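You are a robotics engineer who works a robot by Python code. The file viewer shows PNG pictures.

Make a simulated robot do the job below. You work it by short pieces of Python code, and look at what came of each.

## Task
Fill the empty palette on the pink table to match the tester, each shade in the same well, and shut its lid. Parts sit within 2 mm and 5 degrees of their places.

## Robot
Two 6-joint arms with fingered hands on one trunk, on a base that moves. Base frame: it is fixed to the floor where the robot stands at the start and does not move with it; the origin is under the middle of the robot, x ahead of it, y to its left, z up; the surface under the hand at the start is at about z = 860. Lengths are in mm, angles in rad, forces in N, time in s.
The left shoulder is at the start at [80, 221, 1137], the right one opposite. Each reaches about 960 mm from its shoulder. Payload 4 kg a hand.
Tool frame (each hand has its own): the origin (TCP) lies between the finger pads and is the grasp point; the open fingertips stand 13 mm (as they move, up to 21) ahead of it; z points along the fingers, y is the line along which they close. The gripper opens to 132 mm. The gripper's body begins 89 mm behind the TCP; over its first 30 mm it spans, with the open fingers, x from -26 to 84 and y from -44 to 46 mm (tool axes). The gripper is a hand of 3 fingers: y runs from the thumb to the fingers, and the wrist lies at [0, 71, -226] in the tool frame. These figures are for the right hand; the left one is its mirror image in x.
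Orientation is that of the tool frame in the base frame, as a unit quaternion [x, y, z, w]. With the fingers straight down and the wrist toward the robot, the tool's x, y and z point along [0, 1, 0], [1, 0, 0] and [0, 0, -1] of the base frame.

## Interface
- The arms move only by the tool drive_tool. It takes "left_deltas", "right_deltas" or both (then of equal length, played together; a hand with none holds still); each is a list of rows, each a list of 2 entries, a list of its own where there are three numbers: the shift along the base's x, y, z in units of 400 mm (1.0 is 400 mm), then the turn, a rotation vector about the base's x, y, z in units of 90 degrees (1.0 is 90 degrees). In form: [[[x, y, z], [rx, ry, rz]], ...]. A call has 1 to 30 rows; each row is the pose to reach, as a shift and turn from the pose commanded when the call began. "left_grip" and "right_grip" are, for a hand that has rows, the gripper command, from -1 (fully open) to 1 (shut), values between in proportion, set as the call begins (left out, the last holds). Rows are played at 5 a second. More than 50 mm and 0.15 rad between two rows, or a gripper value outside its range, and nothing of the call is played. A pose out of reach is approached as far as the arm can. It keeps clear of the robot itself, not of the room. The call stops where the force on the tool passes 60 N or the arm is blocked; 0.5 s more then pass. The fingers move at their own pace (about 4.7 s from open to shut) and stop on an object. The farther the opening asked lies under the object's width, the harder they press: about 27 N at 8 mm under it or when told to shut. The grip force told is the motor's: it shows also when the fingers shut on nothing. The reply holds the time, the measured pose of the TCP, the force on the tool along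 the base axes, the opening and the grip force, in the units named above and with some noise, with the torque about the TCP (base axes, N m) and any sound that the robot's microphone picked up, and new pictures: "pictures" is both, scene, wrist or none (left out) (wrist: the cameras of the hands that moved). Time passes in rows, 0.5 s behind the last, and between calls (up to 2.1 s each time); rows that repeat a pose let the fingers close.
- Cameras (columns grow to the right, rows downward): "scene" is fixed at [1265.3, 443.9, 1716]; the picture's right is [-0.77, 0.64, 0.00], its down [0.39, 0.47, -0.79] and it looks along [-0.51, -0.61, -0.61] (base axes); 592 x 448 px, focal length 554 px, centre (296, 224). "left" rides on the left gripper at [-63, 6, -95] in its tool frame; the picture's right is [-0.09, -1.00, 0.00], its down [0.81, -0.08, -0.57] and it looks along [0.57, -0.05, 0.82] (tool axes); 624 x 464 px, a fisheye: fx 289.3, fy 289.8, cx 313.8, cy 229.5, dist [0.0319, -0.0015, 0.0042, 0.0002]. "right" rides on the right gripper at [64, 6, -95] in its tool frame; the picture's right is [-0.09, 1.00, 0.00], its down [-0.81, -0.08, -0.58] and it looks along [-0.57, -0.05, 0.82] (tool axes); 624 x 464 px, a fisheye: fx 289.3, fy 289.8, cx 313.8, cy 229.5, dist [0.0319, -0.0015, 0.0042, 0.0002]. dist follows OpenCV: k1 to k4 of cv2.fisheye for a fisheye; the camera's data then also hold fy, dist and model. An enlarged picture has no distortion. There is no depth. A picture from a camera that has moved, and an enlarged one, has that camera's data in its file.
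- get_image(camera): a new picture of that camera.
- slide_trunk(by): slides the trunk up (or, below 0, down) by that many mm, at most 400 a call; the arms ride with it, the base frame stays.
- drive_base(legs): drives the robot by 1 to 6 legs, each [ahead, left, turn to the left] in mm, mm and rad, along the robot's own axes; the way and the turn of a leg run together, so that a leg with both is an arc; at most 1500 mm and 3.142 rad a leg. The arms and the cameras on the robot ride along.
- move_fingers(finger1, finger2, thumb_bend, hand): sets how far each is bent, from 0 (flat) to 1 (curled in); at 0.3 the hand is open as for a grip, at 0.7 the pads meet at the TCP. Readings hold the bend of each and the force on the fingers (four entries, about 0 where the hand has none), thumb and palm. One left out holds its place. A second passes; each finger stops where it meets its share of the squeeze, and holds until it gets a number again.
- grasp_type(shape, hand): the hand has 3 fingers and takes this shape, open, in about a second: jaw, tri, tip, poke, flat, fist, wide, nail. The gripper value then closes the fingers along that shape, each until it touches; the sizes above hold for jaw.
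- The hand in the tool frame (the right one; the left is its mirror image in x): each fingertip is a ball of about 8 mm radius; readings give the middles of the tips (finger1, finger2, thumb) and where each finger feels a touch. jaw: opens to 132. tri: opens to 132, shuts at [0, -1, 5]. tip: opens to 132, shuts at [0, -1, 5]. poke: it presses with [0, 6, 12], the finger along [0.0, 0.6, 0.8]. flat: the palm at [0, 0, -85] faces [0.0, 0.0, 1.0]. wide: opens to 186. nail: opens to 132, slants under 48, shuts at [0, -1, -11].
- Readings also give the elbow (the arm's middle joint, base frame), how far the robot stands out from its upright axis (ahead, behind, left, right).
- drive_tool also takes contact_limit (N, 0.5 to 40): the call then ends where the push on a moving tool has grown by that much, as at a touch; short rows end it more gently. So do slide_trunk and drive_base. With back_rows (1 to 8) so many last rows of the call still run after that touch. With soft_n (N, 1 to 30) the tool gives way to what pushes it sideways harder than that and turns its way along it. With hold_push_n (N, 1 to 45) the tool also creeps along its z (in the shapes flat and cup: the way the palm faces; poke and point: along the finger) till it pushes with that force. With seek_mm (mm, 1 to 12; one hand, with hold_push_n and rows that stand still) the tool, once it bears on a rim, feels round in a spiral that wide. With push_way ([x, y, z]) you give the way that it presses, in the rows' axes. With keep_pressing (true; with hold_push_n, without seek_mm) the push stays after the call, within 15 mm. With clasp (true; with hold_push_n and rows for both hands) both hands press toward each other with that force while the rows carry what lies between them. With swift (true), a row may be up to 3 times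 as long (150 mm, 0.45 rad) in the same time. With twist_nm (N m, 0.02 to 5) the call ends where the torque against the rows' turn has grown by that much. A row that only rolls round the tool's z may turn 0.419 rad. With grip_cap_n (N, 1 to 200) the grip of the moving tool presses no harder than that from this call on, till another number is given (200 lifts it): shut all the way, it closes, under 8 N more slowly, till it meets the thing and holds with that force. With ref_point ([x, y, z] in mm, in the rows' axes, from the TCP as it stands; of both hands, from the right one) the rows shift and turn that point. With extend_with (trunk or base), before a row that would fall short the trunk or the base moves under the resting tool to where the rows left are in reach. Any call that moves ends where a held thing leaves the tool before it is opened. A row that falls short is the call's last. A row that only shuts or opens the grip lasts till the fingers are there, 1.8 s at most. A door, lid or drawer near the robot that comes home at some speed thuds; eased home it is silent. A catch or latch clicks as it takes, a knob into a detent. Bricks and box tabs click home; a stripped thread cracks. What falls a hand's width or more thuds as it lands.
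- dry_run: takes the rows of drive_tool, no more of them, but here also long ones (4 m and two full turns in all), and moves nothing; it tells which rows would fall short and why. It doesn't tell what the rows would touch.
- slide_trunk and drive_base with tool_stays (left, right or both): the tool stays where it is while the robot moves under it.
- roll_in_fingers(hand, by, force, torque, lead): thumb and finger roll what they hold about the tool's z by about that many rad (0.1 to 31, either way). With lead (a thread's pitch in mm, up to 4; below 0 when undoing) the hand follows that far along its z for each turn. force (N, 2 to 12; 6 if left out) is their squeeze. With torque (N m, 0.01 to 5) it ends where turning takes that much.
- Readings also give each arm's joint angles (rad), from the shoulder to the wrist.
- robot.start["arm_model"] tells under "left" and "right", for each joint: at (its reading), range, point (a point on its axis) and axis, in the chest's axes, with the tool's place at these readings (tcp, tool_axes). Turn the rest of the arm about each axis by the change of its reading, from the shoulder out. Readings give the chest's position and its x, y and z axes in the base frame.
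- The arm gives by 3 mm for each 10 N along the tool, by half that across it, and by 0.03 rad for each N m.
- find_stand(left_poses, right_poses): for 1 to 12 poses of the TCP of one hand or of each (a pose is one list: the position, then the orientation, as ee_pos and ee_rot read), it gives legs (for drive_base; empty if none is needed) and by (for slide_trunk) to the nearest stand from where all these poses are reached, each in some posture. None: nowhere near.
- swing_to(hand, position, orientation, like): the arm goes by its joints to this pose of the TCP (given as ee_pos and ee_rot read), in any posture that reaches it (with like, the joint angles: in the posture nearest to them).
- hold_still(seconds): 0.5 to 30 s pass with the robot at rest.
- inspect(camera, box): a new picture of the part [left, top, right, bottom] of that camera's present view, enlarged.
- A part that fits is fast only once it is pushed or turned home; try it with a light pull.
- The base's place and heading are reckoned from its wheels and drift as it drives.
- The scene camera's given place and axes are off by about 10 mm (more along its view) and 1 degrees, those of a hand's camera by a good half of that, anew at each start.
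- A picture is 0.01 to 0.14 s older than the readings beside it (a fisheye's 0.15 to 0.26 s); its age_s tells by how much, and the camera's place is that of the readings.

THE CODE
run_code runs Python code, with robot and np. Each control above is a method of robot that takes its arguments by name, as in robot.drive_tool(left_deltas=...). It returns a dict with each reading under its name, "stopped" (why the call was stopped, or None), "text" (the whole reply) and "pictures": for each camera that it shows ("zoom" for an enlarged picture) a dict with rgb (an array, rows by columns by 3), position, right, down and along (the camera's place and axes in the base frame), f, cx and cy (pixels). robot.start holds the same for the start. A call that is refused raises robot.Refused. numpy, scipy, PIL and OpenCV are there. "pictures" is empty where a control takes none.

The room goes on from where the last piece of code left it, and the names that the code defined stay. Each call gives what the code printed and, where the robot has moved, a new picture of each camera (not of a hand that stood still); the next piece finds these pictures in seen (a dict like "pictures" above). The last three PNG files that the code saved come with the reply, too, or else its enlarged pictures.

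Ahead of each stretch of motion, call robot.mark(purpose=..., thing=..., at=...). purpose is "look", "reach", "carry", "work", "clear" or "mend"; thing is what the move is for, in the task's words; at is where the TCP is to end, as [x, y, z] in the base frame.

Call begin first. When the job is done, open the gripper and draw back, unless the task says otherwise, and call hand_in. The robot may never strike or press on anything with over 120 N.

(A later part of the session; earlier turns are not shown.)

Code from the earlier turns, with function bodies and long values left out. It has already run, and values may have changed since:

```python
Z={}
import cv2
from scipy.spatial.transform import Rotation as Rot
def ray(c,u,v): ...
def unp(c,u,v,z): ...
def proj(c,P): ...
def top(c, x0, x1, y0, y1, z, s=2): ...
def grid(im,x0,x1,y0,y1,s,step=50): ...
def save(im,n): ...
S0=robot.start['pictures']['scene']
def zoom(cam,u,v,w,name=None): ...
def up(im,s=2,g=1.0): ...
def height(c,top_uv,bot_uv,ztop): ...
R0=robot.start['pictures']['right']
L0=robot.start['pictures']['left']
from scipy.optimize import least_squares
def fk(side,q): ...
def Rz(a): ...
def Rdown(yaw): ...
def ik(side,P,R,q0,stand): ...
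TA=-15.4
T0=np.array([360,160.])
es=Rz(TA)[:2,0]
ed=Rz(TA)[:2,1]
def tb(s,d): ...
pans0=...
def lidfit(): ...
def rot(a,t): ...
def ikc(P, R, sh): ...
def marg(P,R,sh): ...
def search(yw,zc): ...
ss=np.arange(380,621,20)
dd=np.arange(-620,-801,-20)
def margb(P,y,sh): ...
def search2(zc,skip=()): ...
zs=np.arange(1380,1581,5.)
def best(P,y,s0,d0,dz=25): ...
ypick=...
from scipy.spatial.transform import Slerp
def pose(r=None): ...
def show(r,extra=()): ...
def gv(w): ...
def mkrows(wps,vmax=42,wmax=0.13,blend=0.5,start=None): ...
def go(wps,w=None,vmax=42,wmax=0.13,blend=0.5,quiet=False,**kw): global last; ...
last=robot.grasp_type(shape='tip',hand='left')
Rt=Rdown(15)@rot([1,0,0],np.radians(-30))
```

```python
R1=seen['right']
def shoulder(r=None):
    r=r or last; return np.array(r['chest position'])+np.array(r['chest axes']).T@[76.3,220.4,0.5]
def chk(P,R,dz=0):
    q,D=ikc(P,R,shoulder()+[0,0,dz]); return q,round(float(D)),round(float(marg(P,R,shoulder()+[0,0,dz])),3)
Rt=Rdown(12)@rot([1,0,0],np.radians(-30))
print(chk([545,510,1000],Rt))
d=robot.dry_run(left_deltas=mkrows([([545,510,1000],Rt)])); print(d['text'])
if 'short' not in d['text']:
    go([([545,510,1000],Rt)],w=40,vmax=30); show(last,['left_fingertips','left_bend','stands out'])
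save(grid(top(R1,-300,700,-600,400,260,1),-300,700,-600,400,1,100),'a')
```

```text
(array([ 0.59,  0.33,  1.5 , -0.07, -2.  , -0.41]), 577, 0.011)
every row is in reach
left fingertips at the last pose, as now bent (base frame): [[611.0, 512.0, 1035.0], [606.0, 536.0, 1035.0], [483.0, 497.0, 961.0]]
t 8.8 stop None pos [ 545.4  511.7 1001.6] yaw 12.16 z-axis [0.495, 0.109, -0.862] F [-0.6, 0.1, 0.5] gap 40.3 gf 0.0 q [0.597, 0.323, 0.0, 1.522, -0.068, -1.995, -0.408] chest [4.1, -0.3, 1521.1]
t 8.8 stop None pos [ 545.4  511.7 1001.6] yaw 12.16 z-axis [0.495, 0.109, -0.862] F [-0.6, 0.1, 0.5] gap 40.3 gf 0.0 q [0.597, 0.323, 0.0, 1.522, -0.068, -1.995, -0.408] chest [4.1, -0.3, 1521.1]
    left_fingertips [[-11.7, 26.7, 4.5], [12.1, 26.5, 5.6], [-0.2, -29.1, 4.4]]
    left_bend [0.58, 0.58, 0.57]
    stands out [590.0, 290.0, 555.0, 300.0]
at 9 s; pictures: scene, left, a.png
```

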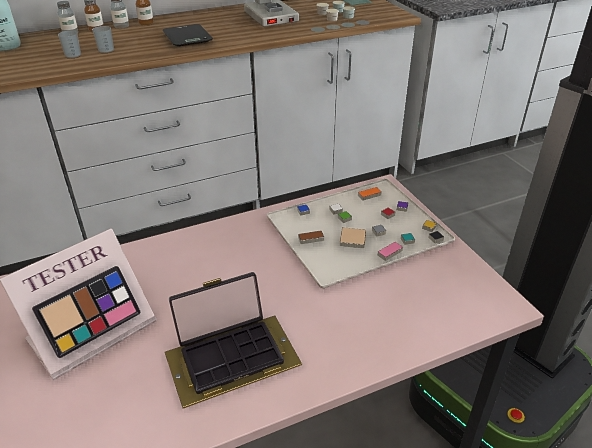

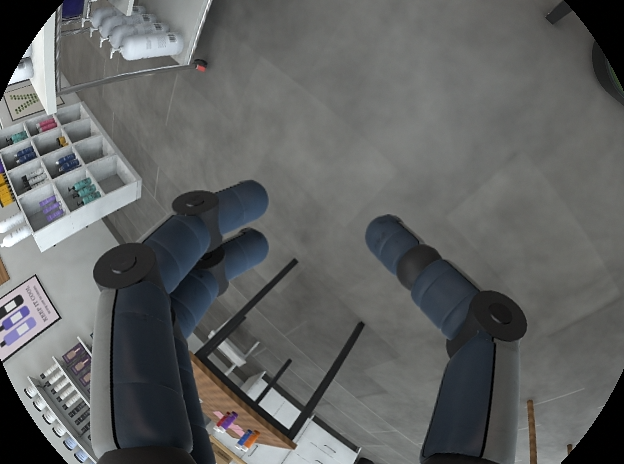

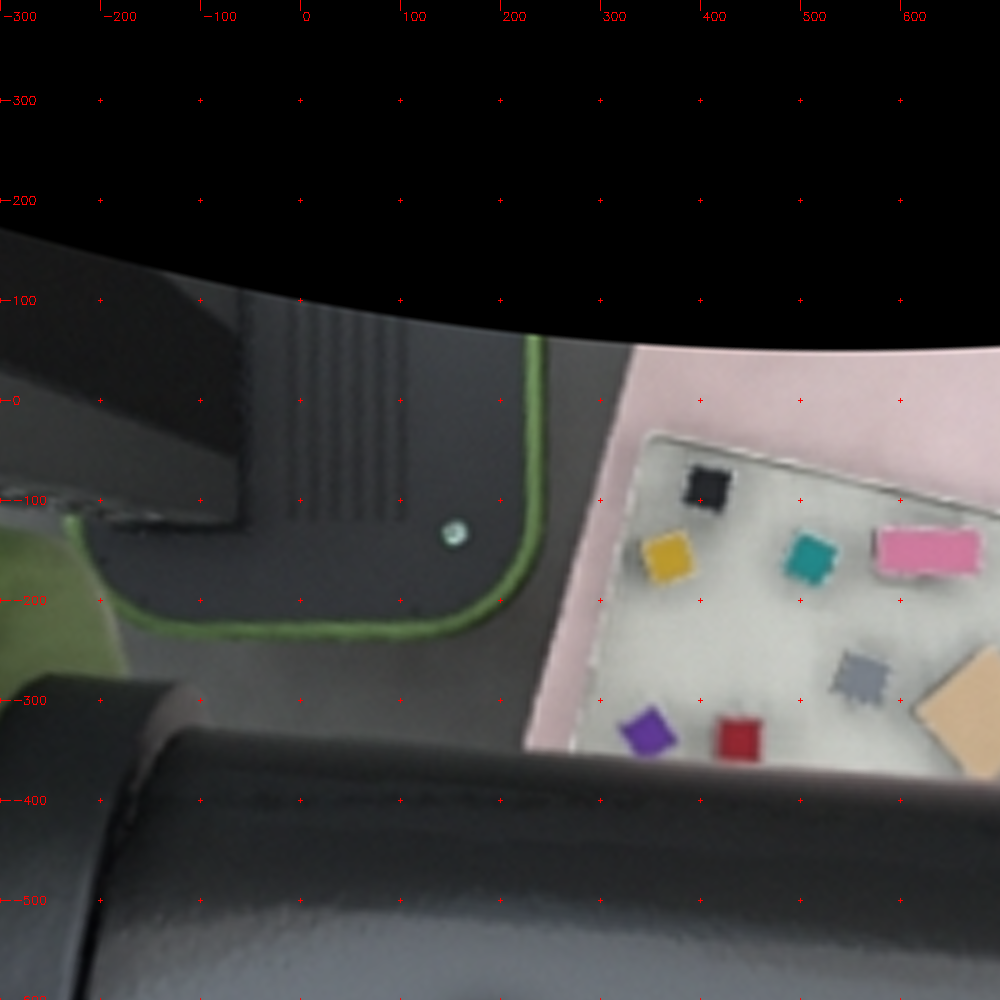

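```python
L1c=seen['left']
z=zoom('left',560,50,120,'leg'); save(up(z['rgb'],1.5,0.7),'a')
save(grid(up(top(L1c,100,700,-50,450,0,1.5),1,0.7),100,700,-50,450,1.5,50),'b')
z=zoom('left',320,230,230,'tips40'); save(up(z['rgb'],1.5,0.6),'c'); print({k:v for k,v in z.items() if k!='rgb'},z['rgb'].shape)
rd40=last
```

```text
{'position': array([ 516.5,  439.2, 1086.3]), 'right': array([-0.82, -0.27, -0.5 ]), 'down': array([-0.52,  0.72,  0.46]), 'along': array([ 0.24,  0.64, -0.73]), 'f': 725.5, 'cx': 293.2, 'cy': 310.4, 'age_s': 0.199} (624, 624, 3)
at 9 s; pictures: a.png, b.png, c.png
```

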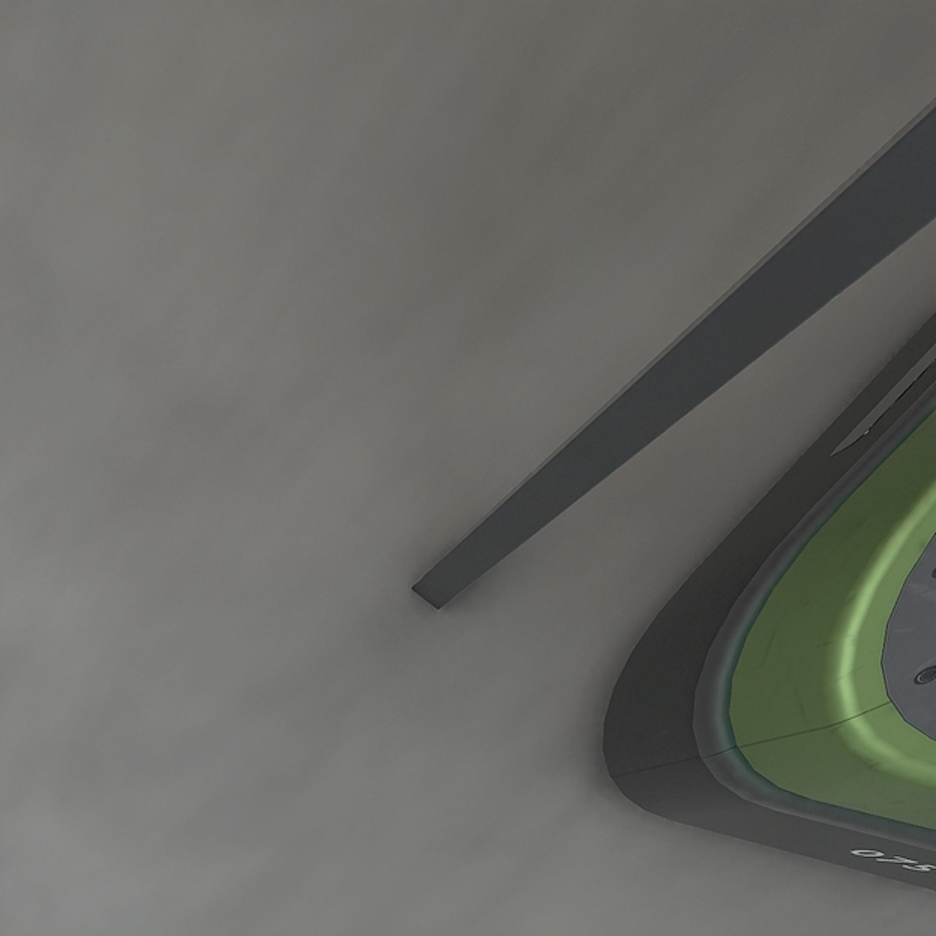

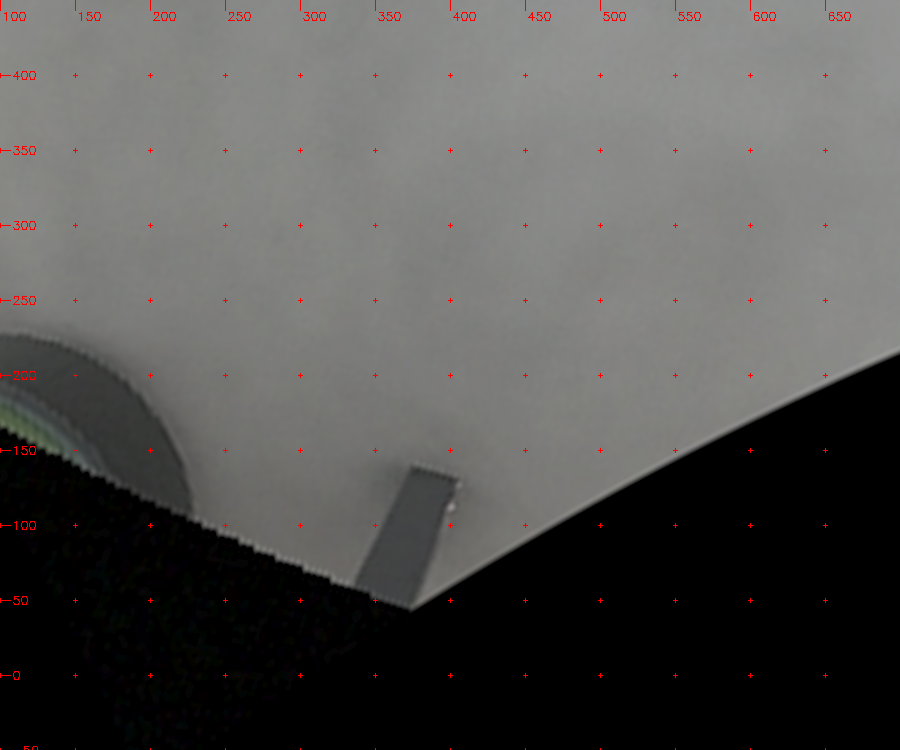

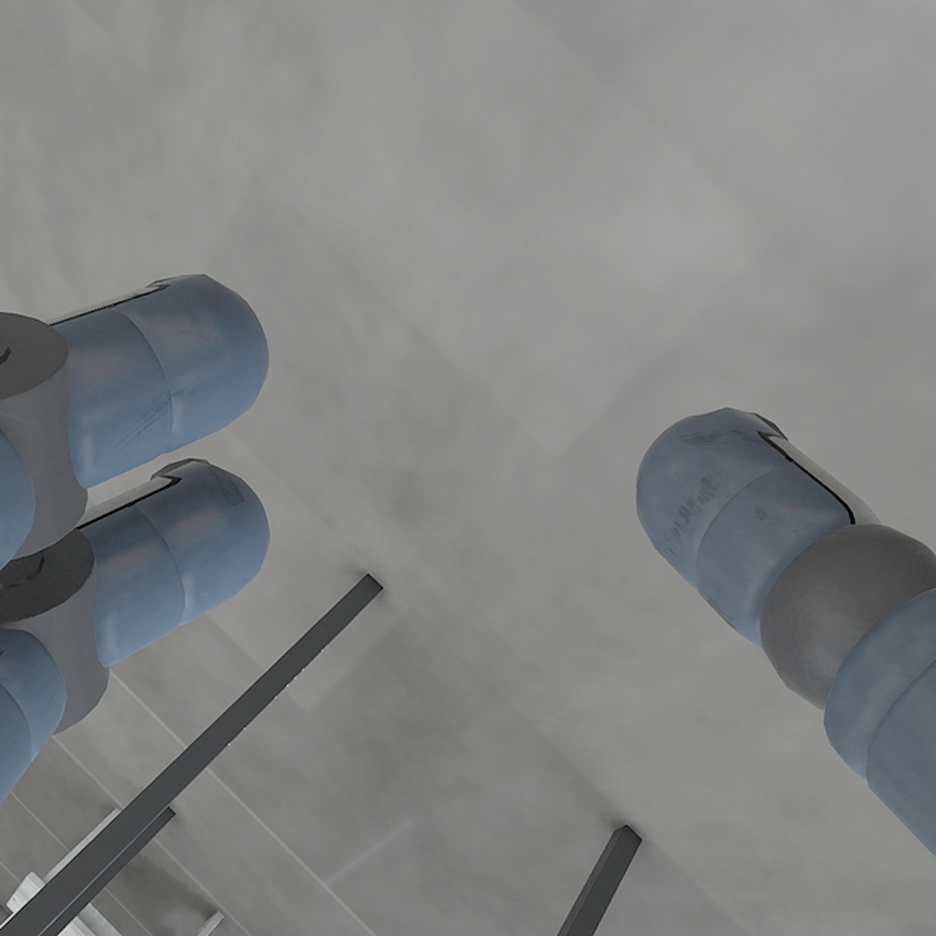

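```python
def arc_to(goal):
    x,y,h=last['robot x, y, heading']; t=Rz(-np.degrees(h))[:2,:2]@(np.array(goal[:2])-[x,y]); th=np.radians(goal[2])-h
    V=np.array([[np.sin(th),-(1-np.cos(th))],[1-np.cos(th),np.sin(th)]])/th
    return np.r_[np.linalg.solve(V,t),th]
GOAL=[587,399,-143.4]
leg=arc_to(GOAL); print(leg)
robot.mark(purpose='reach',thing='brown pan',at=[455,-335,1000])
last=robot.drive_base(legs=[(leg*0.7).tolist()]); show(last,['robot x, y, heading']); print(last['text'][:400])
```

```text
[-256.42  901.25   -2.5 ]
t 13.7 stop None pos [ 707.6 -171.3 1003.2] yaw -90.99 z-axis [-0.006, -0.507, -0.862] F [0.3, -0.3, 0.0] gap 40.3 gf 0.1 q [0.597, 0.323, 0.0, 1.522, -0.07, -1.997, -0.408] chest [331.7, 468.0, 1521.4]
    robot x, y, heading [330.2, 473.8, -1.794]
time: 13.7
left_ee_pos: [707.6, -171.3, 1003.2]
left_ee_rot: [0.965, -0.008, -0.001, 0.263]
left_contact_force: [0.3, -0.3, 0.0]
left_moment: [0.02, -0.03, 0.01]
left_finger_gap: 40.3
left_gripper_force: 0.1
left_shape: tip
left_bend: [0.58, 0.58, 0.57]
left_finger forces: [0.0, 0.0, 0.0, 0.0, 0.1, 0.0]
left_fingertips: [[-11.7, 26.7, 4.5], [12.1, 26.5, 5.6], [-0.2, -29.1, 4.4]]
left_joint angles:
at 14 s; pictures: scene, right, left
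```

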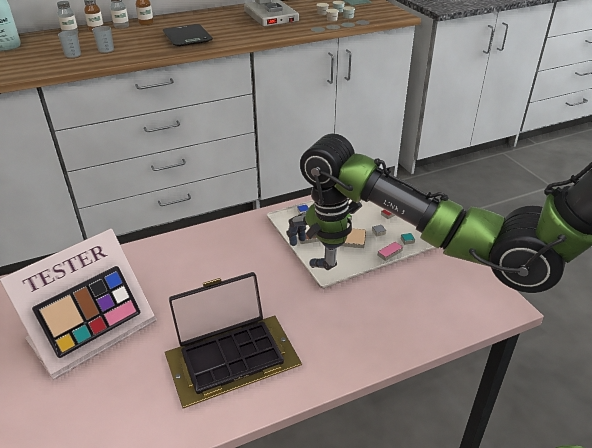

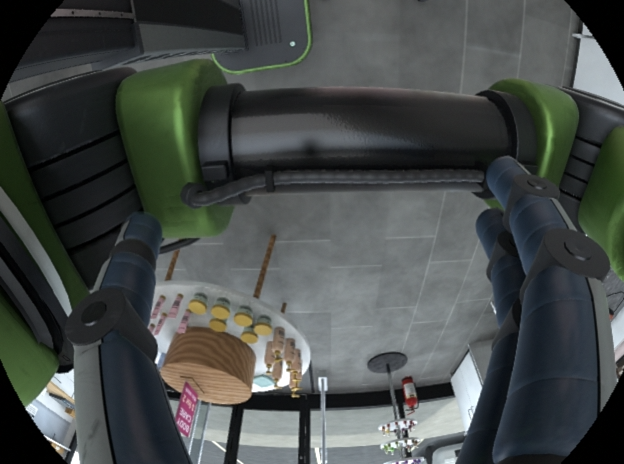

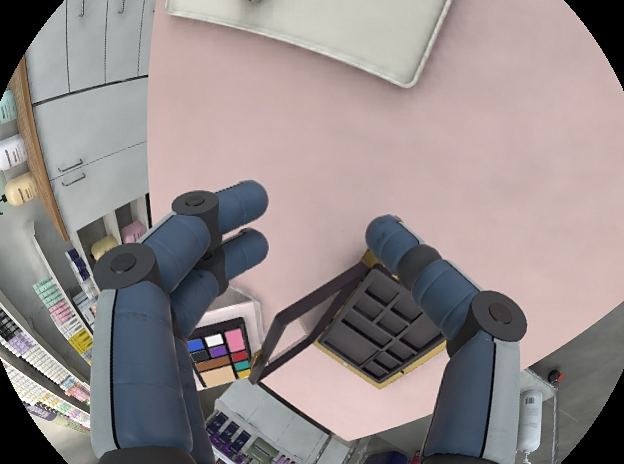

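```python
L2c=seen['left']
save(grid(top(L2c,450,1100,-550,100,862,1.5),450,1100,-550,100,1.5,50),'a')
z=zoom('left',325,320,170,'lidside'); save(up(z['rgb'],1.6,0.6),'b')
z=zoom('scene',318,235,100,'hand1'); save(up(z['rgb'],2,0.6),'c'); rdhand1=last
```

```text
at 14 s; pictures: a.png, b.png, c.png
```

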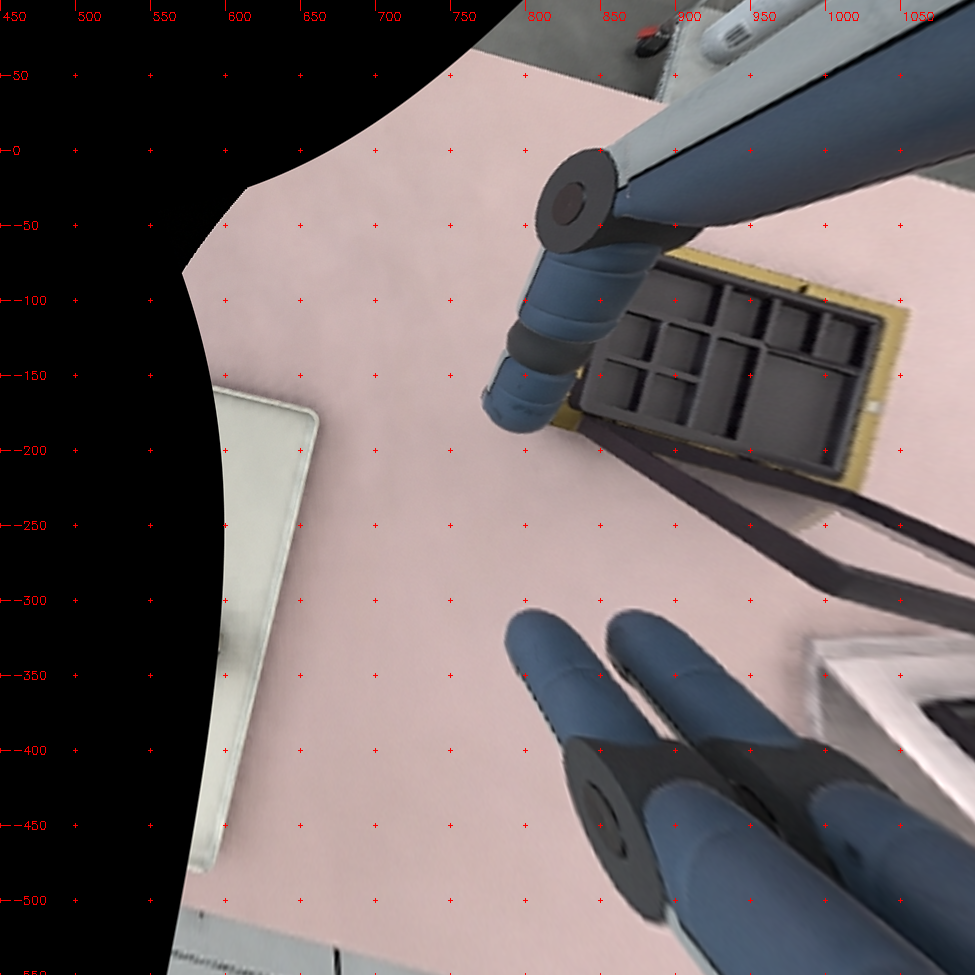

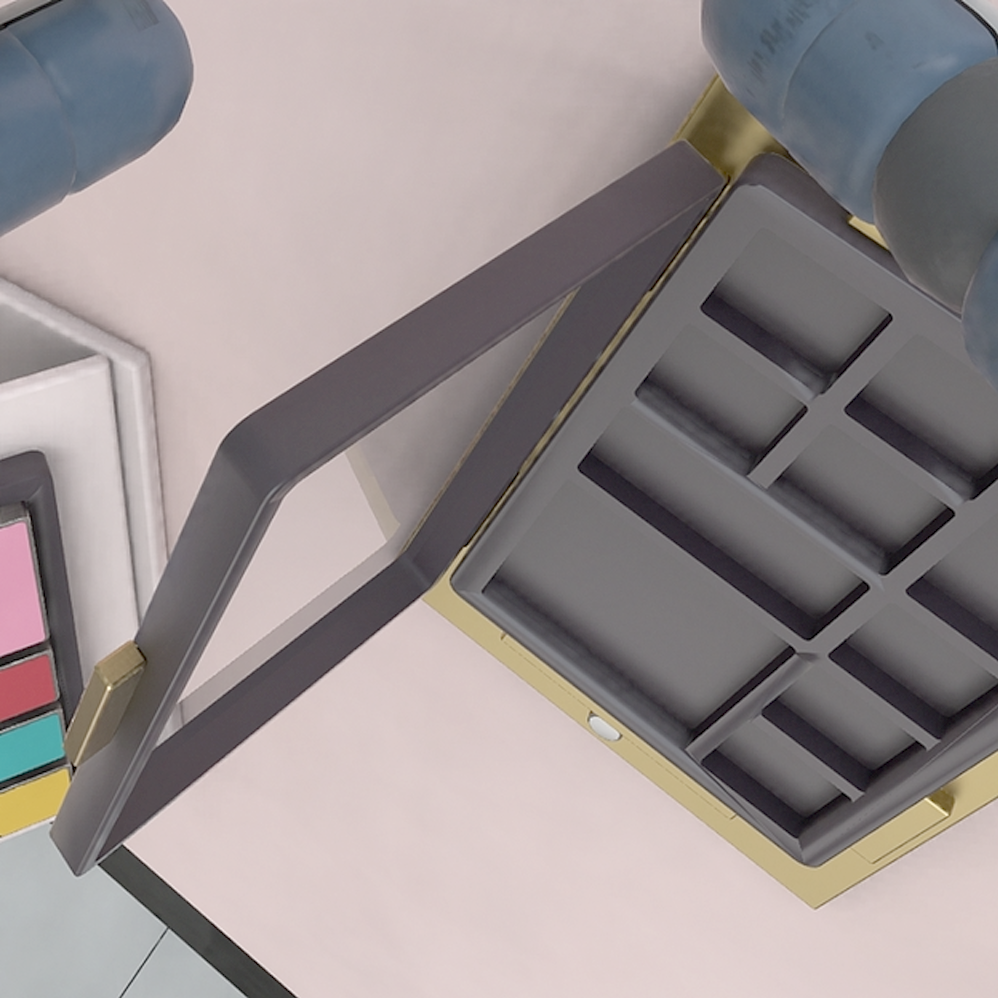

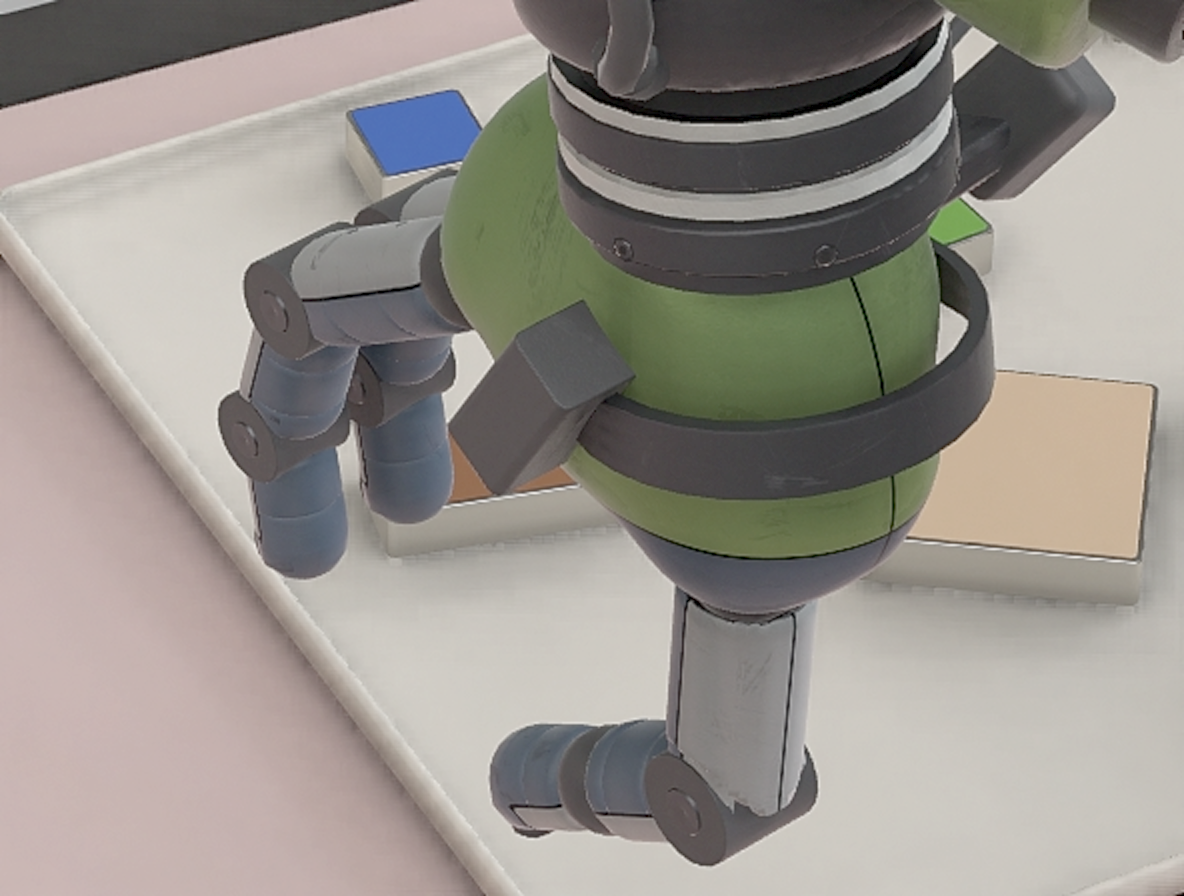

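```python
leg=arc_to([588,401,-143.0]); print(leg)
last=robot.drive_base(legs=[leg.tolist()]); show(last,['robot x, y, heading']); print(shoulder())
```

```text
[-80.52 261.34  -0.7 ]
t 16.5 stop None pos [ 461.4 -336.1 1002.1] yaw -130.77 z-axis [-0.328, -0.383, -0.864] F [-0.2, 0.1, -0.1] gap 40.3 gf 0.0 q [0.597, 0.323, 0.0, 1.522, -0.068, -1.997, -0.408] chest [585.5, 396.8, 1521.8]
    robot x, y, heading [586.4, 398.7, -2.491]
[ 657.59  174.98 1521.84]
at 17 s; pictures: scene, right, left
```

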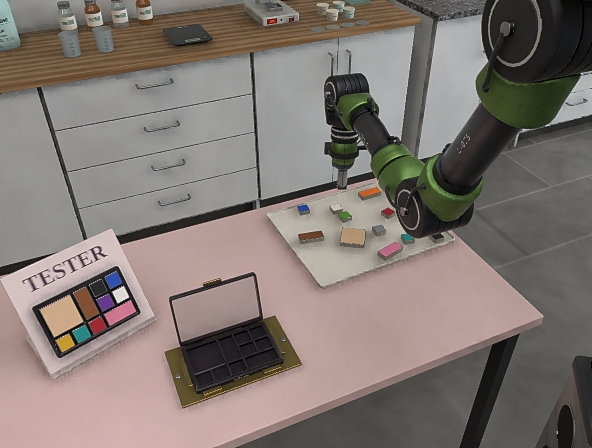

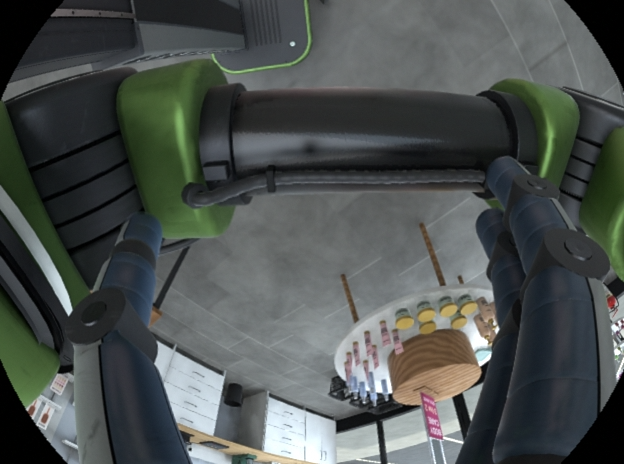

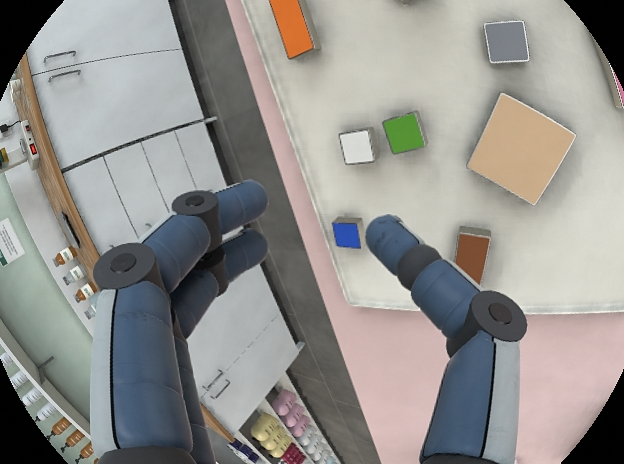

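```python
L3c=seen['left']
save(grid(top(L3c,350,700,-500,-130,875,2.5),350,700,-500,-130,2.5,50),'a')
z=zoom('left',522,148,130,'beige1'); save(up(z['rgb'],1.5),'b'); print({k:(np.round(v,4).tolist()) for k,v in z.items() if k!='rgb'})
z=zoom('left',404,133,60,'green1'); save(up(z['rgb'],1.5),'c'); print({k:(np.round(v,4).tolist()) for k,v in z.items() if k!='rgb'})
for i in range(4):
    r=robot.get_image(camera='left'); c=r['pictures']['left']; print([k for k in r.keys()][:6],c['position'].tolist(),c['along'].tolist(),c['right'].tolist())
```

```text
{'position': [442.6, -263.4, 1086.3], 'right': [0.4902, 0.711, -0.5041], 'down': [0.8498, -0.2612, 0.4579], 'along': [0.1939, -0.6528, -0.7323], 'f': 694.9, 'cx': -373.7, 'cy': 591.4, 'age_s': 0.21}
{'position': [442.6, -263.4, 1086.3], 'right': [0.4902, 0.711, -0.5041], 'down': [0.8498, -0.2612, 0.4579], 'along': [0.1939, -0.6528, -0.7323], 'f': 2327.8, 'cx': -478.6, 'cy': 1152.1, 'age_s': 0.21}
['stopped', 'text', 'taken', 'pictures'] [442.6, -263.4, 1086.3] [0.1939, -0.6528, -0.7323] [0.4902, 0.711, -0.5041]
['stopped', 'text', 'taken', 'pictures'] [442.6, -263.4, 1086.3] [0.1939, -0.6528, -0.7323] [0.4902, 0.711, -0.5041]
['stopped', 'text', 'taken', 'pictures'] [442.6, -263.4, 1086.3] [0.1939, -0.6528, -0.7323] [0.4902, 0.711, -0.5041]
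['stopped', 'text', 'taken', 'pictures'] [442.6, -263.4, 1086.3] [0.1939, -0.6528, -0.7323] [0.4902, 0.711, -0.5041]
at 17 s; pictures: a.png, b.png, c.png
```

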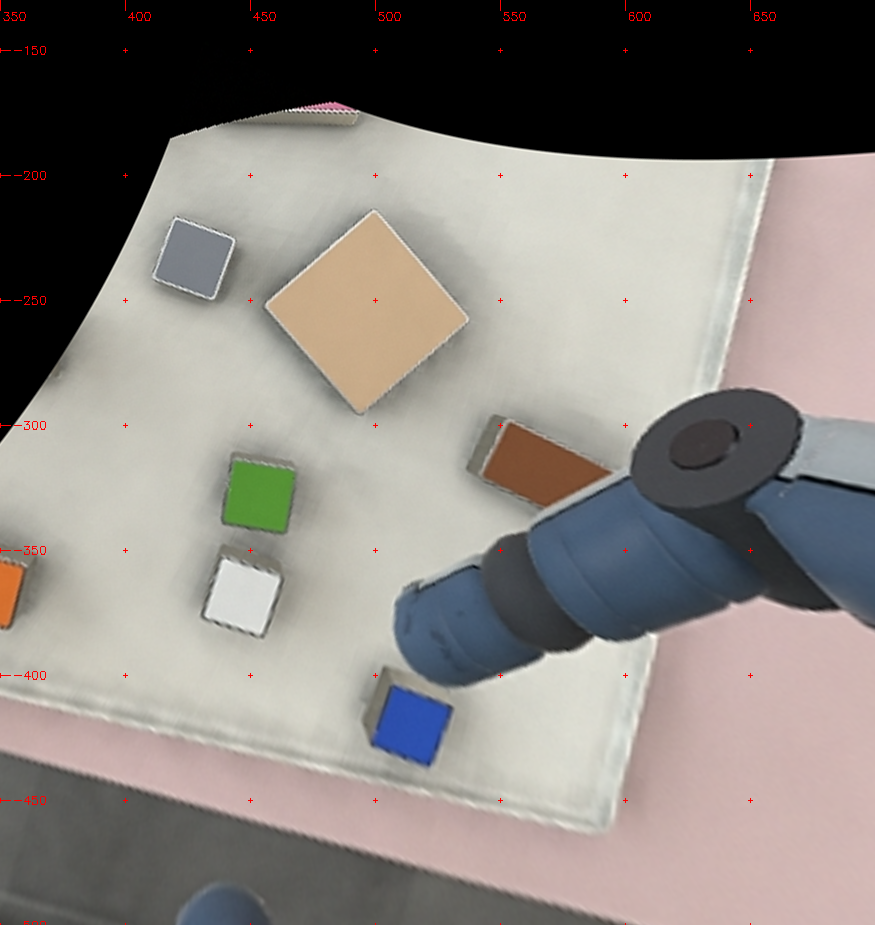

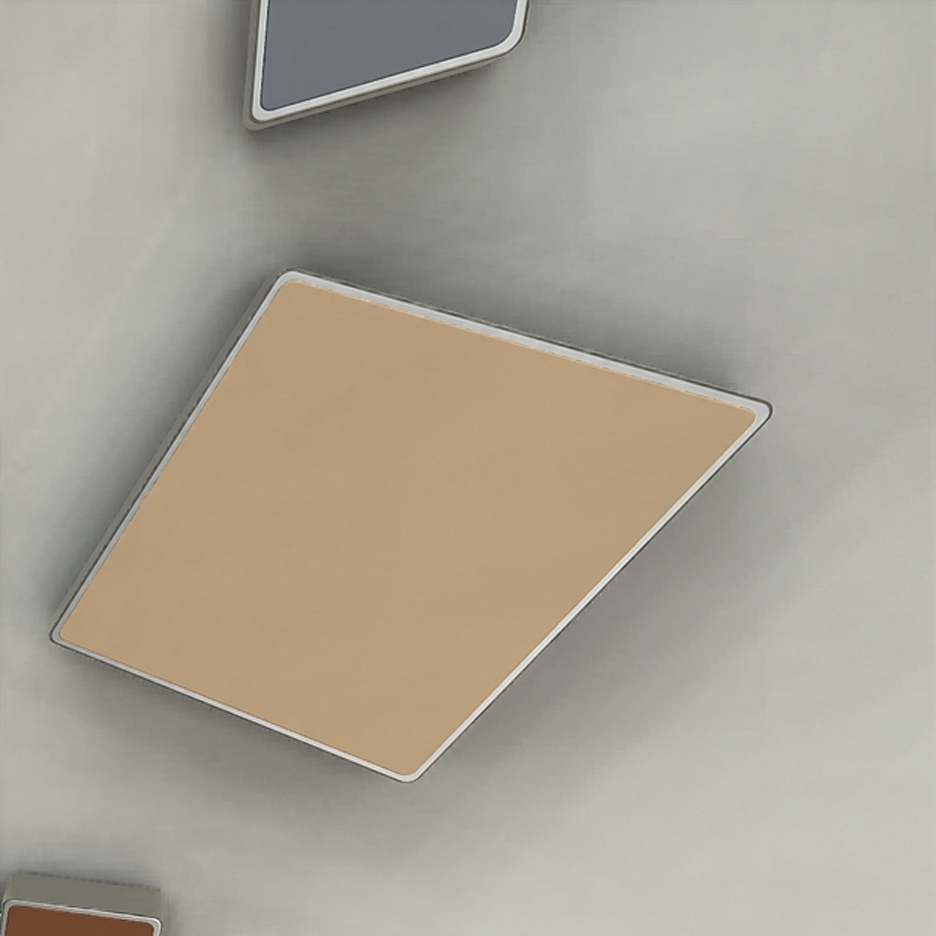

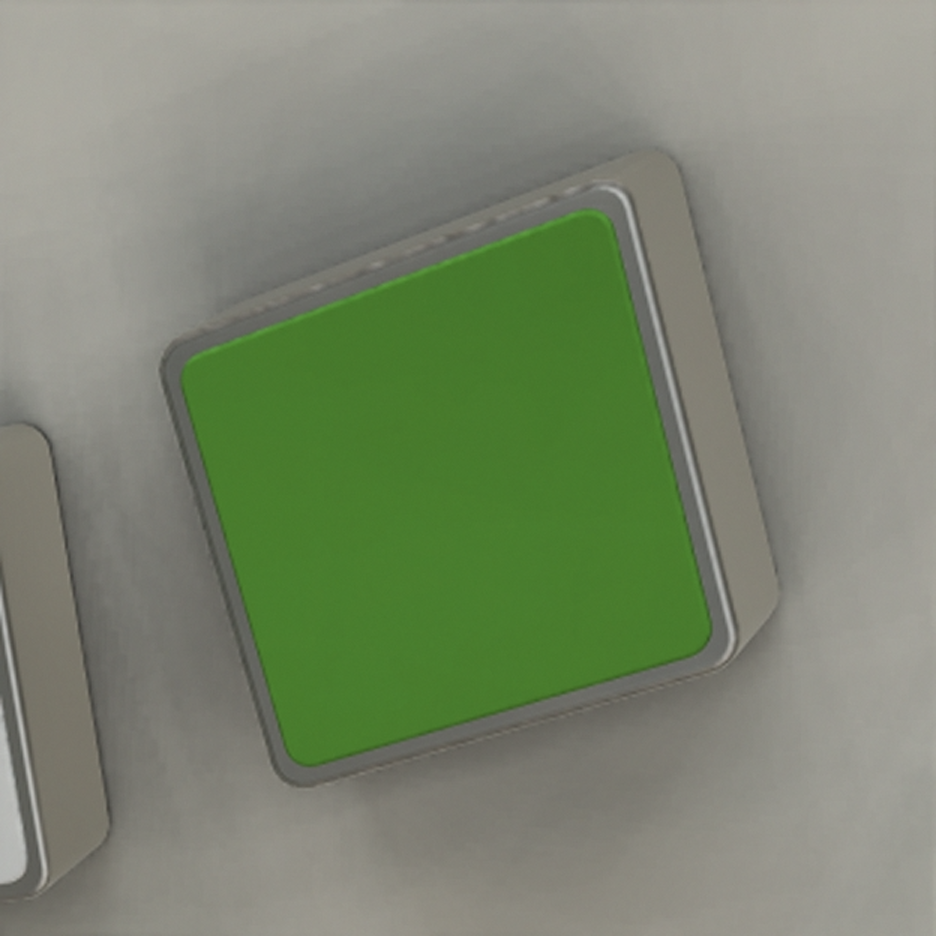

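```python
from scipy import ndimage as ndi
def camM(c): 
    M=np.array([c['right'],c['down'],c['along']],float).T; u,s,vt=np.linalg.svd(M); return u@vt
EXT=[]
def addext(r,c):
    p,R=pose(r); EXT.append(np.r_[R.T@(c['position']-p),Rot.from_matrix(R.T@camM(c)).as_rotvec()])
addext(robot.start,L0); addext(rd40,L1c); addext(rdhand1,L2c); addext(last,L3c); print(np.round(EXT,4).tolist())
E0=np.mean(EXT,0)
def toolof(c):
    R=camM(c)@Rot.from_rotvec(E0[3:]).as_matrix().T; return np.array(c['position'])-R@E0[:3],R
CAL=np.zeros(6)  # in camera axes: shift, rotvec
def cc(c,cal=None):
    cal=CAL if cal is None else cal
    M=camM(c); M2=M@Rot.from_rotvec(cal[3:6]).as_matrix(); d=dict(c)
    d.update(position=np.array(c['position'])+M@cal[:3],right=M2[:,0],down=M2[:,1],along=M2[:,2]); return d
SZ={n:(26,26) for n in 'black yellow teal purple red white blue green gray'.split()}; SZ.update(pink=(58,26),brown=(58,26),orange=(58,26),beige=(58,58))
def corners(x,y,z,yaw,sz):
    return np.array([x,y,z])+np.array([[a*sz[0]/2,b*sz[1]/2,0] for a,b in[(1,1),(-1,1),(-1,-1),(1,-1)]])@Rz(yaw).T
def zoom_on(c,P,pad=8,cam='left'):
    uv=proj(c,P); lo=uv.min(0)-pad; hi=uv.max(0)+pad; W,H=(624,464) if cam!='scene' else (592,448)
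    b=[max(0,int(lo[0])),max(0,int(lo[1])),min(W,int(hi[0])+1),min(H,int(hi[1])+1)]
    if b[2]-b[0]<12 or b[3]-b[1]<12: return None
    return robot.inspect(camera=cam,box=b)['pictures']['zoom']
def face(z,seed,name,thr=None):
    im=cv2.GaussianBlur(z['rgb'].astype(np.float32),(0,0),0.8); u,v=np.round(seed).astype(int)
    ref=np.median(im[max(v-8,0):v+9,max(u-8,0):u+9].reshape(-1,3),0)
    if name in('black','white','gray'):
        D=np.linalg.norm(im-ref,axis=2)/(thr or 36)
    else:
        ch=im-im.mean(2,keepdims=True); rc=ref-ref.mean(); D=np.linalg.norm(ch-rc,axis=2)/np.linalg.norm(rc)/(thr or 0.42)
    D=cv2.resize(D.astype(np.float32),None,fx=2,fy=2,interpolation=cv2.INTER_LINEAR)
    m=cv2.morphologyEx((D<1).astype(np.uint8),cv2.MORPH_OPEN,cv2.getStructuringElement(cv2.MORPH_ELLIPSE,(15,15)))
    lab,n=ndi.label(m); m=ndi.binary_fill_holes(lab==lab[2*v,2*u])
    cs,_=cv2.findContours(m.astype(np.uint8),cv2.RETR_EXTERNAL,cv2.CHAIN_APPROX_NONE); c=max(cs,key=len)[:,0].astype(float)
    c=c[::max(1,len(c)//240)]; H,W=m.shape; c=c[(c[:,0]>2)&(c[:,1]>2)&(c[:,0]<W-3)&(c[:,1]<H-3)]
    return (c+0.5)/2
INS=1.0
def sdf(q,sz,ins=None,rad=1.2):
    ins=INS if ins is None else ins
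    d=np.abs(q)-(np.array(sz)/2-ins-rad); return np.linalg.norm(np.maximum(d,0),axis=-1)+np.minimum(d.max(-1),0)-rad
def fitflat(c,uv,name,g,z=None):
    def f(x):
        P=unp(c,uv[:,0],uv[:,1],x[3] if z is None else z); return sdf((P[:,:2]-x[:2])@Rz(x[2])[:2,:2],SZ[name])
    x=np.array(list(g[:3])+([ZP] if z is None else []),float)
    for fs in(2,0.5,0.12): s=least_squares(f,x,loss='cauchy',f_scale=fs); x=s.x
    return x,np.abs(s.fun)<0.35,np.median(np.abs(s.fun))
ZP=875.
PAN={n:np.array([v[0]+1,v[1]+15,v[2]],float) for n,v in pans0.items()}; PAN['green']=np.array([453,-329,-8.]); PAN['gray']=np.array([427,-233,-20.]); PAN['orange']=np.array([328,-360,-14.])
OBS=[]
def look_pans(names,tag,upd=True,zfix=None):
    c=robot.get_image(camera='left')['pictures']['left']; ims=[]
    for n in names:
        g=PAN[n]; z=zoom_on(cc(c),corners(g[0],g[1],ZP,g[2],SZ[n]))
        if z is None: print(n,'out of view'); continue
        sd=proj(cc(z),[g[0],g[1],ZP])
        if not(0<sd[0]<z['rgb'].shape[1]-1 and 0<sd[1]<z['rgb'].shape[0]-1): print(n,'out'); continue
        uv=face(z,sd,n); x,inl,e=fitflat(cc(z),uv,n,g,ZP); x2,inl,e2=fitflat(cc(z),uv,n,x)
        print(n,'fixedz',x,'%.2f'%e,'freez',x2,'%.3f inl %.2f'%(e2,inl.mean()))
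        if inl.mean()>0.5:
            OBS.append(dict(tag=tag,name=n,c={k:v for k,v in z.items() if k!='rgb'},uv=uv[inl]))
            if upd: PAN[n]=x
        im=z['rgb'].copy()
        for p,i in zip(uv,inl): cv2.circle(im,(int(p[0]),int(p[1])),2,(0,255,0) if i else (255,0,0),-1)
        ims.append(cv2.resize(im,(400,400)))
    if ims:
        while len(ims)>3 and len(ims)%3: ims.append(ims[0]*0)
        save(np.vstack([np.hstack(ims[i:i+3]) for i in range(0,len(ims),3)]),'pans')
    return c
look_pans(['beige','green','white','blue','gray','brown'],'v1');
```

```text
[[-64.1358, 6.4403, -94.3289, -0.4626, 0.505, -1.6099], [-64.5508, 5.3843, -95.2353, -0.4615, 0.5066, -1.6042], [-63.4788, 6.9406, -93.5603, -0.4609, 0.5103, -1.6087], [-61.5214, 5.4744, -94.4114, -0.4638, 0.505, -1.6075]]
beige fixedz [ 497.3  -253.75   41.05] 0.06 freez [ 496.21 -254.67   41.07  879.  ] 0.023 inl 1.00
green fixedz [ 453.93 -327.82   -9.74] 0.21 freez [ 453.87 -326.35   -9.73  881.01] 0.012 inl 1.00
white fixedz [ 447.58 -368.15  -17.93] 0.23 freez [ 447.46 -366.38  -17.89  879.01] 0.035 inl 1.00
blue fixedz [ 515.15 -419.51  -20.74] 0.18 freez [ 513.56 -416.1   -20.73  880.07] 0.020 inl 1.00
gray fixedz [ 427.65 -232.69  -19.77] 0.08 freez [ 428.27 -233.99  -19.74  881.06] 0.019 inl 1.00
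brown fixedz [ 573.82 -321.11  -26.29] 0.04 freez [ 570.8  -320.16  -26.32  880.75] 0.017 inl 0.80
at 17 s; pictures: pans.png
```

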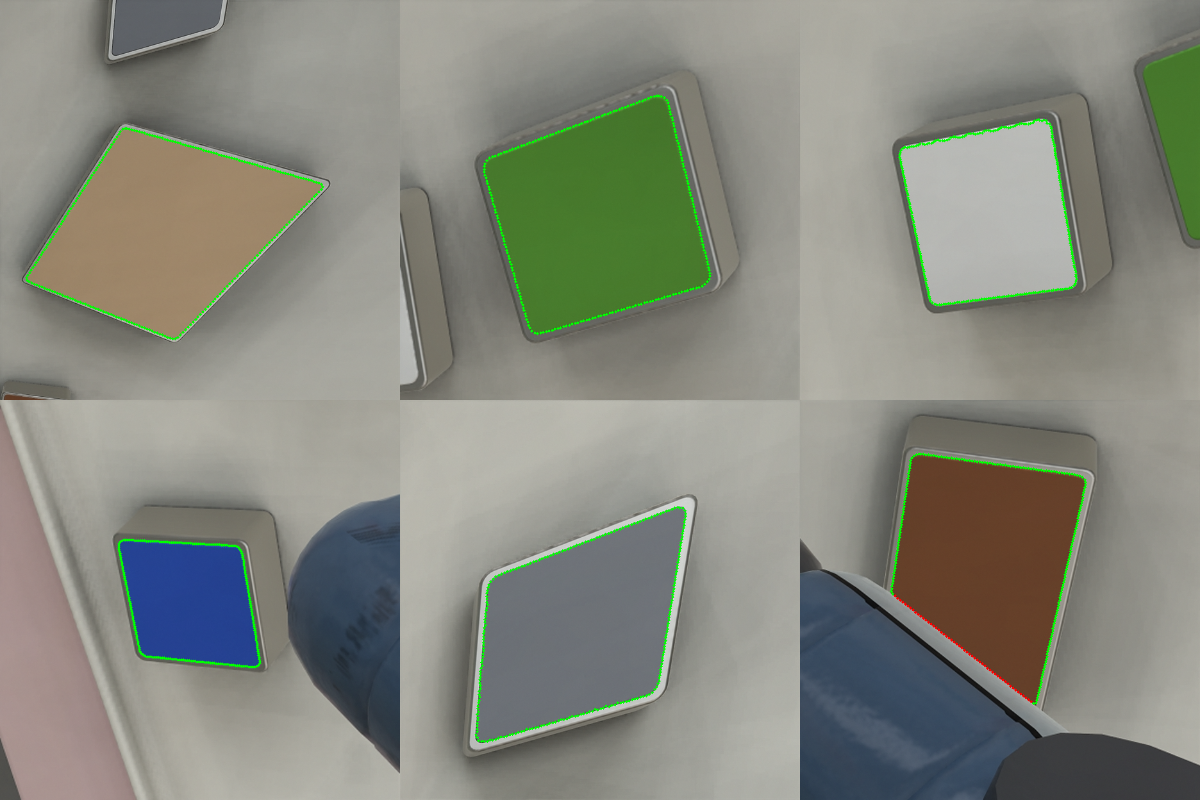

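```python
E0[:3]=[-63.2,6.0,-94.7]
def tipoutline(z,tips):
    im=cv2.GaussianBlur(z['rgb'].astype(np.float32),(0,0),1); m=((im[...,2]-im[...,0])/(im.sum(2)+1)>0.075).astype(np.uint8)
    m=cv2.morphologyEx(m,cv2.MORPH_OPEN,np.ones((5,5)))
    cs,_=cv2.findContours(m,cv2.RETR_EXTERNAL,cv2.CHAIN_APPROX_NONE); return np.vstack([c[:,0] for c in cs if len(c)>60])+0.5
zt=Z['tips40']; pts=tipoutline(zt,None); tips=np.array(rd40['left_fingertips']); pT,RT=toolof(zt)
# hand-picked arcs: centre guess and angle range (image angles, deg)
arcs=[((187/1.5,355/1.5),-70,62),((198/1.5,533/1.5),-65,58),((722/1.5,492/1.5),140,270)]
sel=[]; im=up(zt['rgb'],1.5,0.6)
for (c,a0,a1_),t in zip(arcs,tips):
    d=pts-c; r=np.hypot(*d.T); a=np.degrees(np.arctan2(d[:,1],d[:,0])); k=(r>38)&(r<66)&(((a-a0)%360)<(a1_-a0)); sel.append(pts[k])
    for p in pts[k]: cv2.circle(im,tuple((p*1.5).astype(int)),1,(0,255,0),-1)
    D=ray(zt,*pts[k].T)
    s=least_squares(lambda x:np.linalg.norm(np.cross(D,pT+RT@x-zt['position']),axis=1)-8,t); print(t,s.x,s.fun.std())
    q=proj(zt,pT+RT@t); cv2.circle(im,tuple((q*1.5).astype(int)),int(1.5*8*zt['f']/((pT+RT@t-zt['position'])@zt['along'])),(255,0,0),1)
def tipres(cal,rad):
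    c=cc(zt,cal); return np.concatenate([np.linalg.norm(np.cross(ray(c,*u.T),pT+RT@t-c['position']),axis=1)-r for u,t,r in zip(sel,tips,[rad[0],rad[0],rad[1]])])
s=least_squares(lambda x:np.r_[tipres(np.r_[x[:3],0,0,0],x[3:])/3,x[:3]/30,(x[3:]-8)/3],[0,0,0,8,8]); print(s.x,RT.T@camM(zt)@s.x[:3],s.fun.std()*3)
save(im,'a')
```

```text
[-11.7  26.7   4.5] [-1.72 27.56 10.32] 0.06361223647575617
[12.1 26.5  5.6] [24.78 27.53 11.75] 0.08008351121159055
[ -0.2 -29.1   4.4] [ -0.16 -28.33  -5.79] 0.07665223377174595
[-0.78 -5.89  1.46  7.25  8.31] [-3.89  1.15  4.57] 0.10765411794520863
at 17 s; pictures: a.png
```

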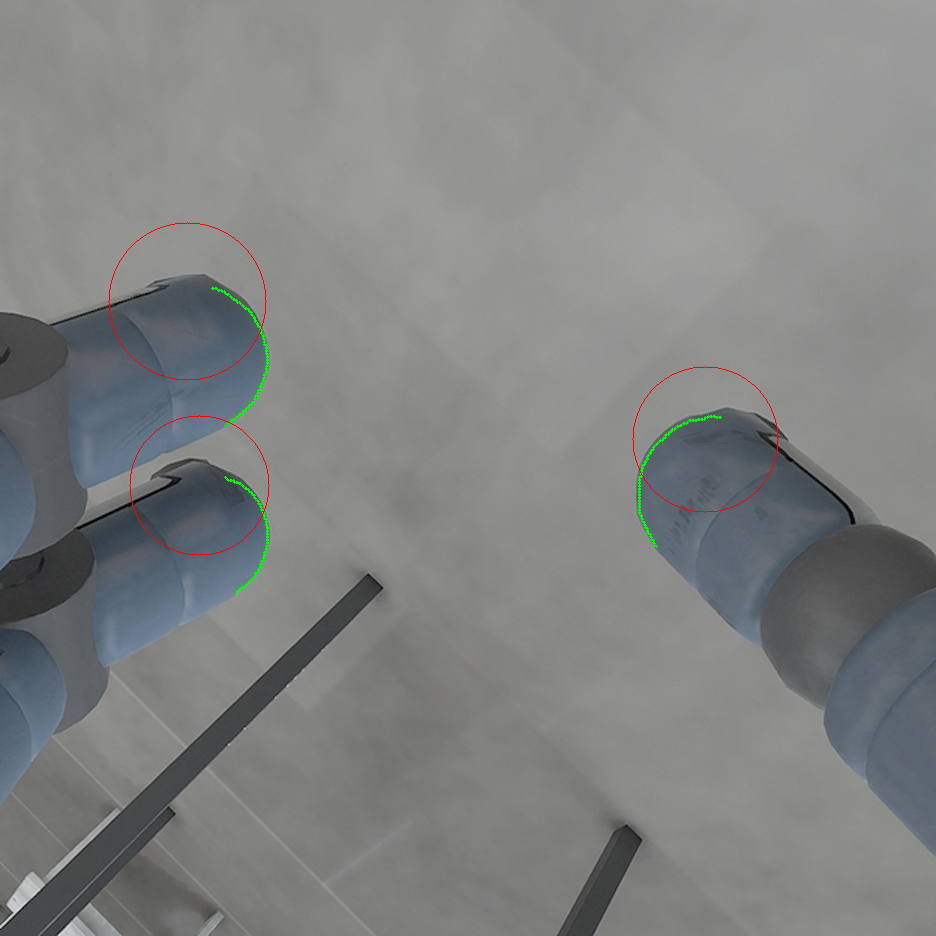

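```python
CAL=np.r_[s.x[:3],0,0,0]
for o in OBS:
    x,inl,e=fitflat(cc(o['c']),o['uv'],o['name'],PAN[o['name']]); print(o['name'],x); PAN[o['name']]=fitflat(cc(o['c']),o['uv'],o['name'],PAN[o['name']],ZP)[0]
b=PAN['brown']; yb=b[2]-90
for z,t in[(878,0),(885,0),(892,0),(900,0),(900,3),(905,5),(915,8),(925,10),(940,14)]:
    Rt=Rdown(yb)@rot([1,0,0],np.radians(-t)); print(z,t,chk([b[0],b[1],z],Rt))
Rt=Rdown(yb)@rot([1,0,0],np.radians(-10))
print(robot.dry_run(left_deltas=mkrows([([b[0],b[1],915],Rt),([b[0],b[1],890],Rdown(yb)),([b[0],b[1],875],Rdown(yb))]))['text'])
```

```text
beige [ 491.11 -254.64   41.07  875.63]
green [ 448.77 -326.32   -9.73  877.64]
white [ 442.35 -366.35  -17.89  875.64]
blue [ 508.45 -416.07  -20.73  876.7 ]
gray [ 423.17 -233.96  -19.74  877.69]
brown [ 565.69 -320.13  -26.32  877.4 ]
878 0 (array([-1.79,  0.66,  0.58, -0.17, -1.92, -0.24]), 709, 0.083)
885 0 (array([-1.79,  0.64,  0.64, -0.17, -1.96, -0.25]), 705, 0.045)
892 0 (array([-1.79,  0.62,  0.69, -0.17, -2.  , -0.26]), 700, 0.011)
900 0 (array([-1.79,  0.61,  0.74, -0.17, -2.03, -0.26]), 696, -0.024)
900 3 (array([-1.78,  0.55,  0.85, -0.17, -2.03, -0.27]), 684, -0.024)
905 5 (array([-1.78,  0.51,  0.94, -0.16, -2.04, -0.28]), 674, -0.036)
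915 8 (array([-1.77,  0.46,  1.06, -0.15, -2.06, -0.29]), 657, -0.053)
925 10 (array([-1.77,  0.43,  1.14, -0.15, -2.08, -0.3 ]), 645, -0.07)
940 14 (array([-1.76,  0.37,  1.27, -0.13, -2.08, -0.31]), 622, -0.078)
left hand would fall short: row 2, 3, 4, 5, 6 (row 2: joint 5 at its end (1 is at the shoulder); short by 23.0 mm and 0.087 rad; another posture of the arm reaches the last pose; with extend_with the robot looks for a place from which the rows are in reach)
left fingertips at the last pose, as now bent (base frame): [[544.0, -338.0, 870.0], [565.0, -349.0, 870.0], [579.0, -293.0, 871.0]]
at 17 s; pictures: scene
```

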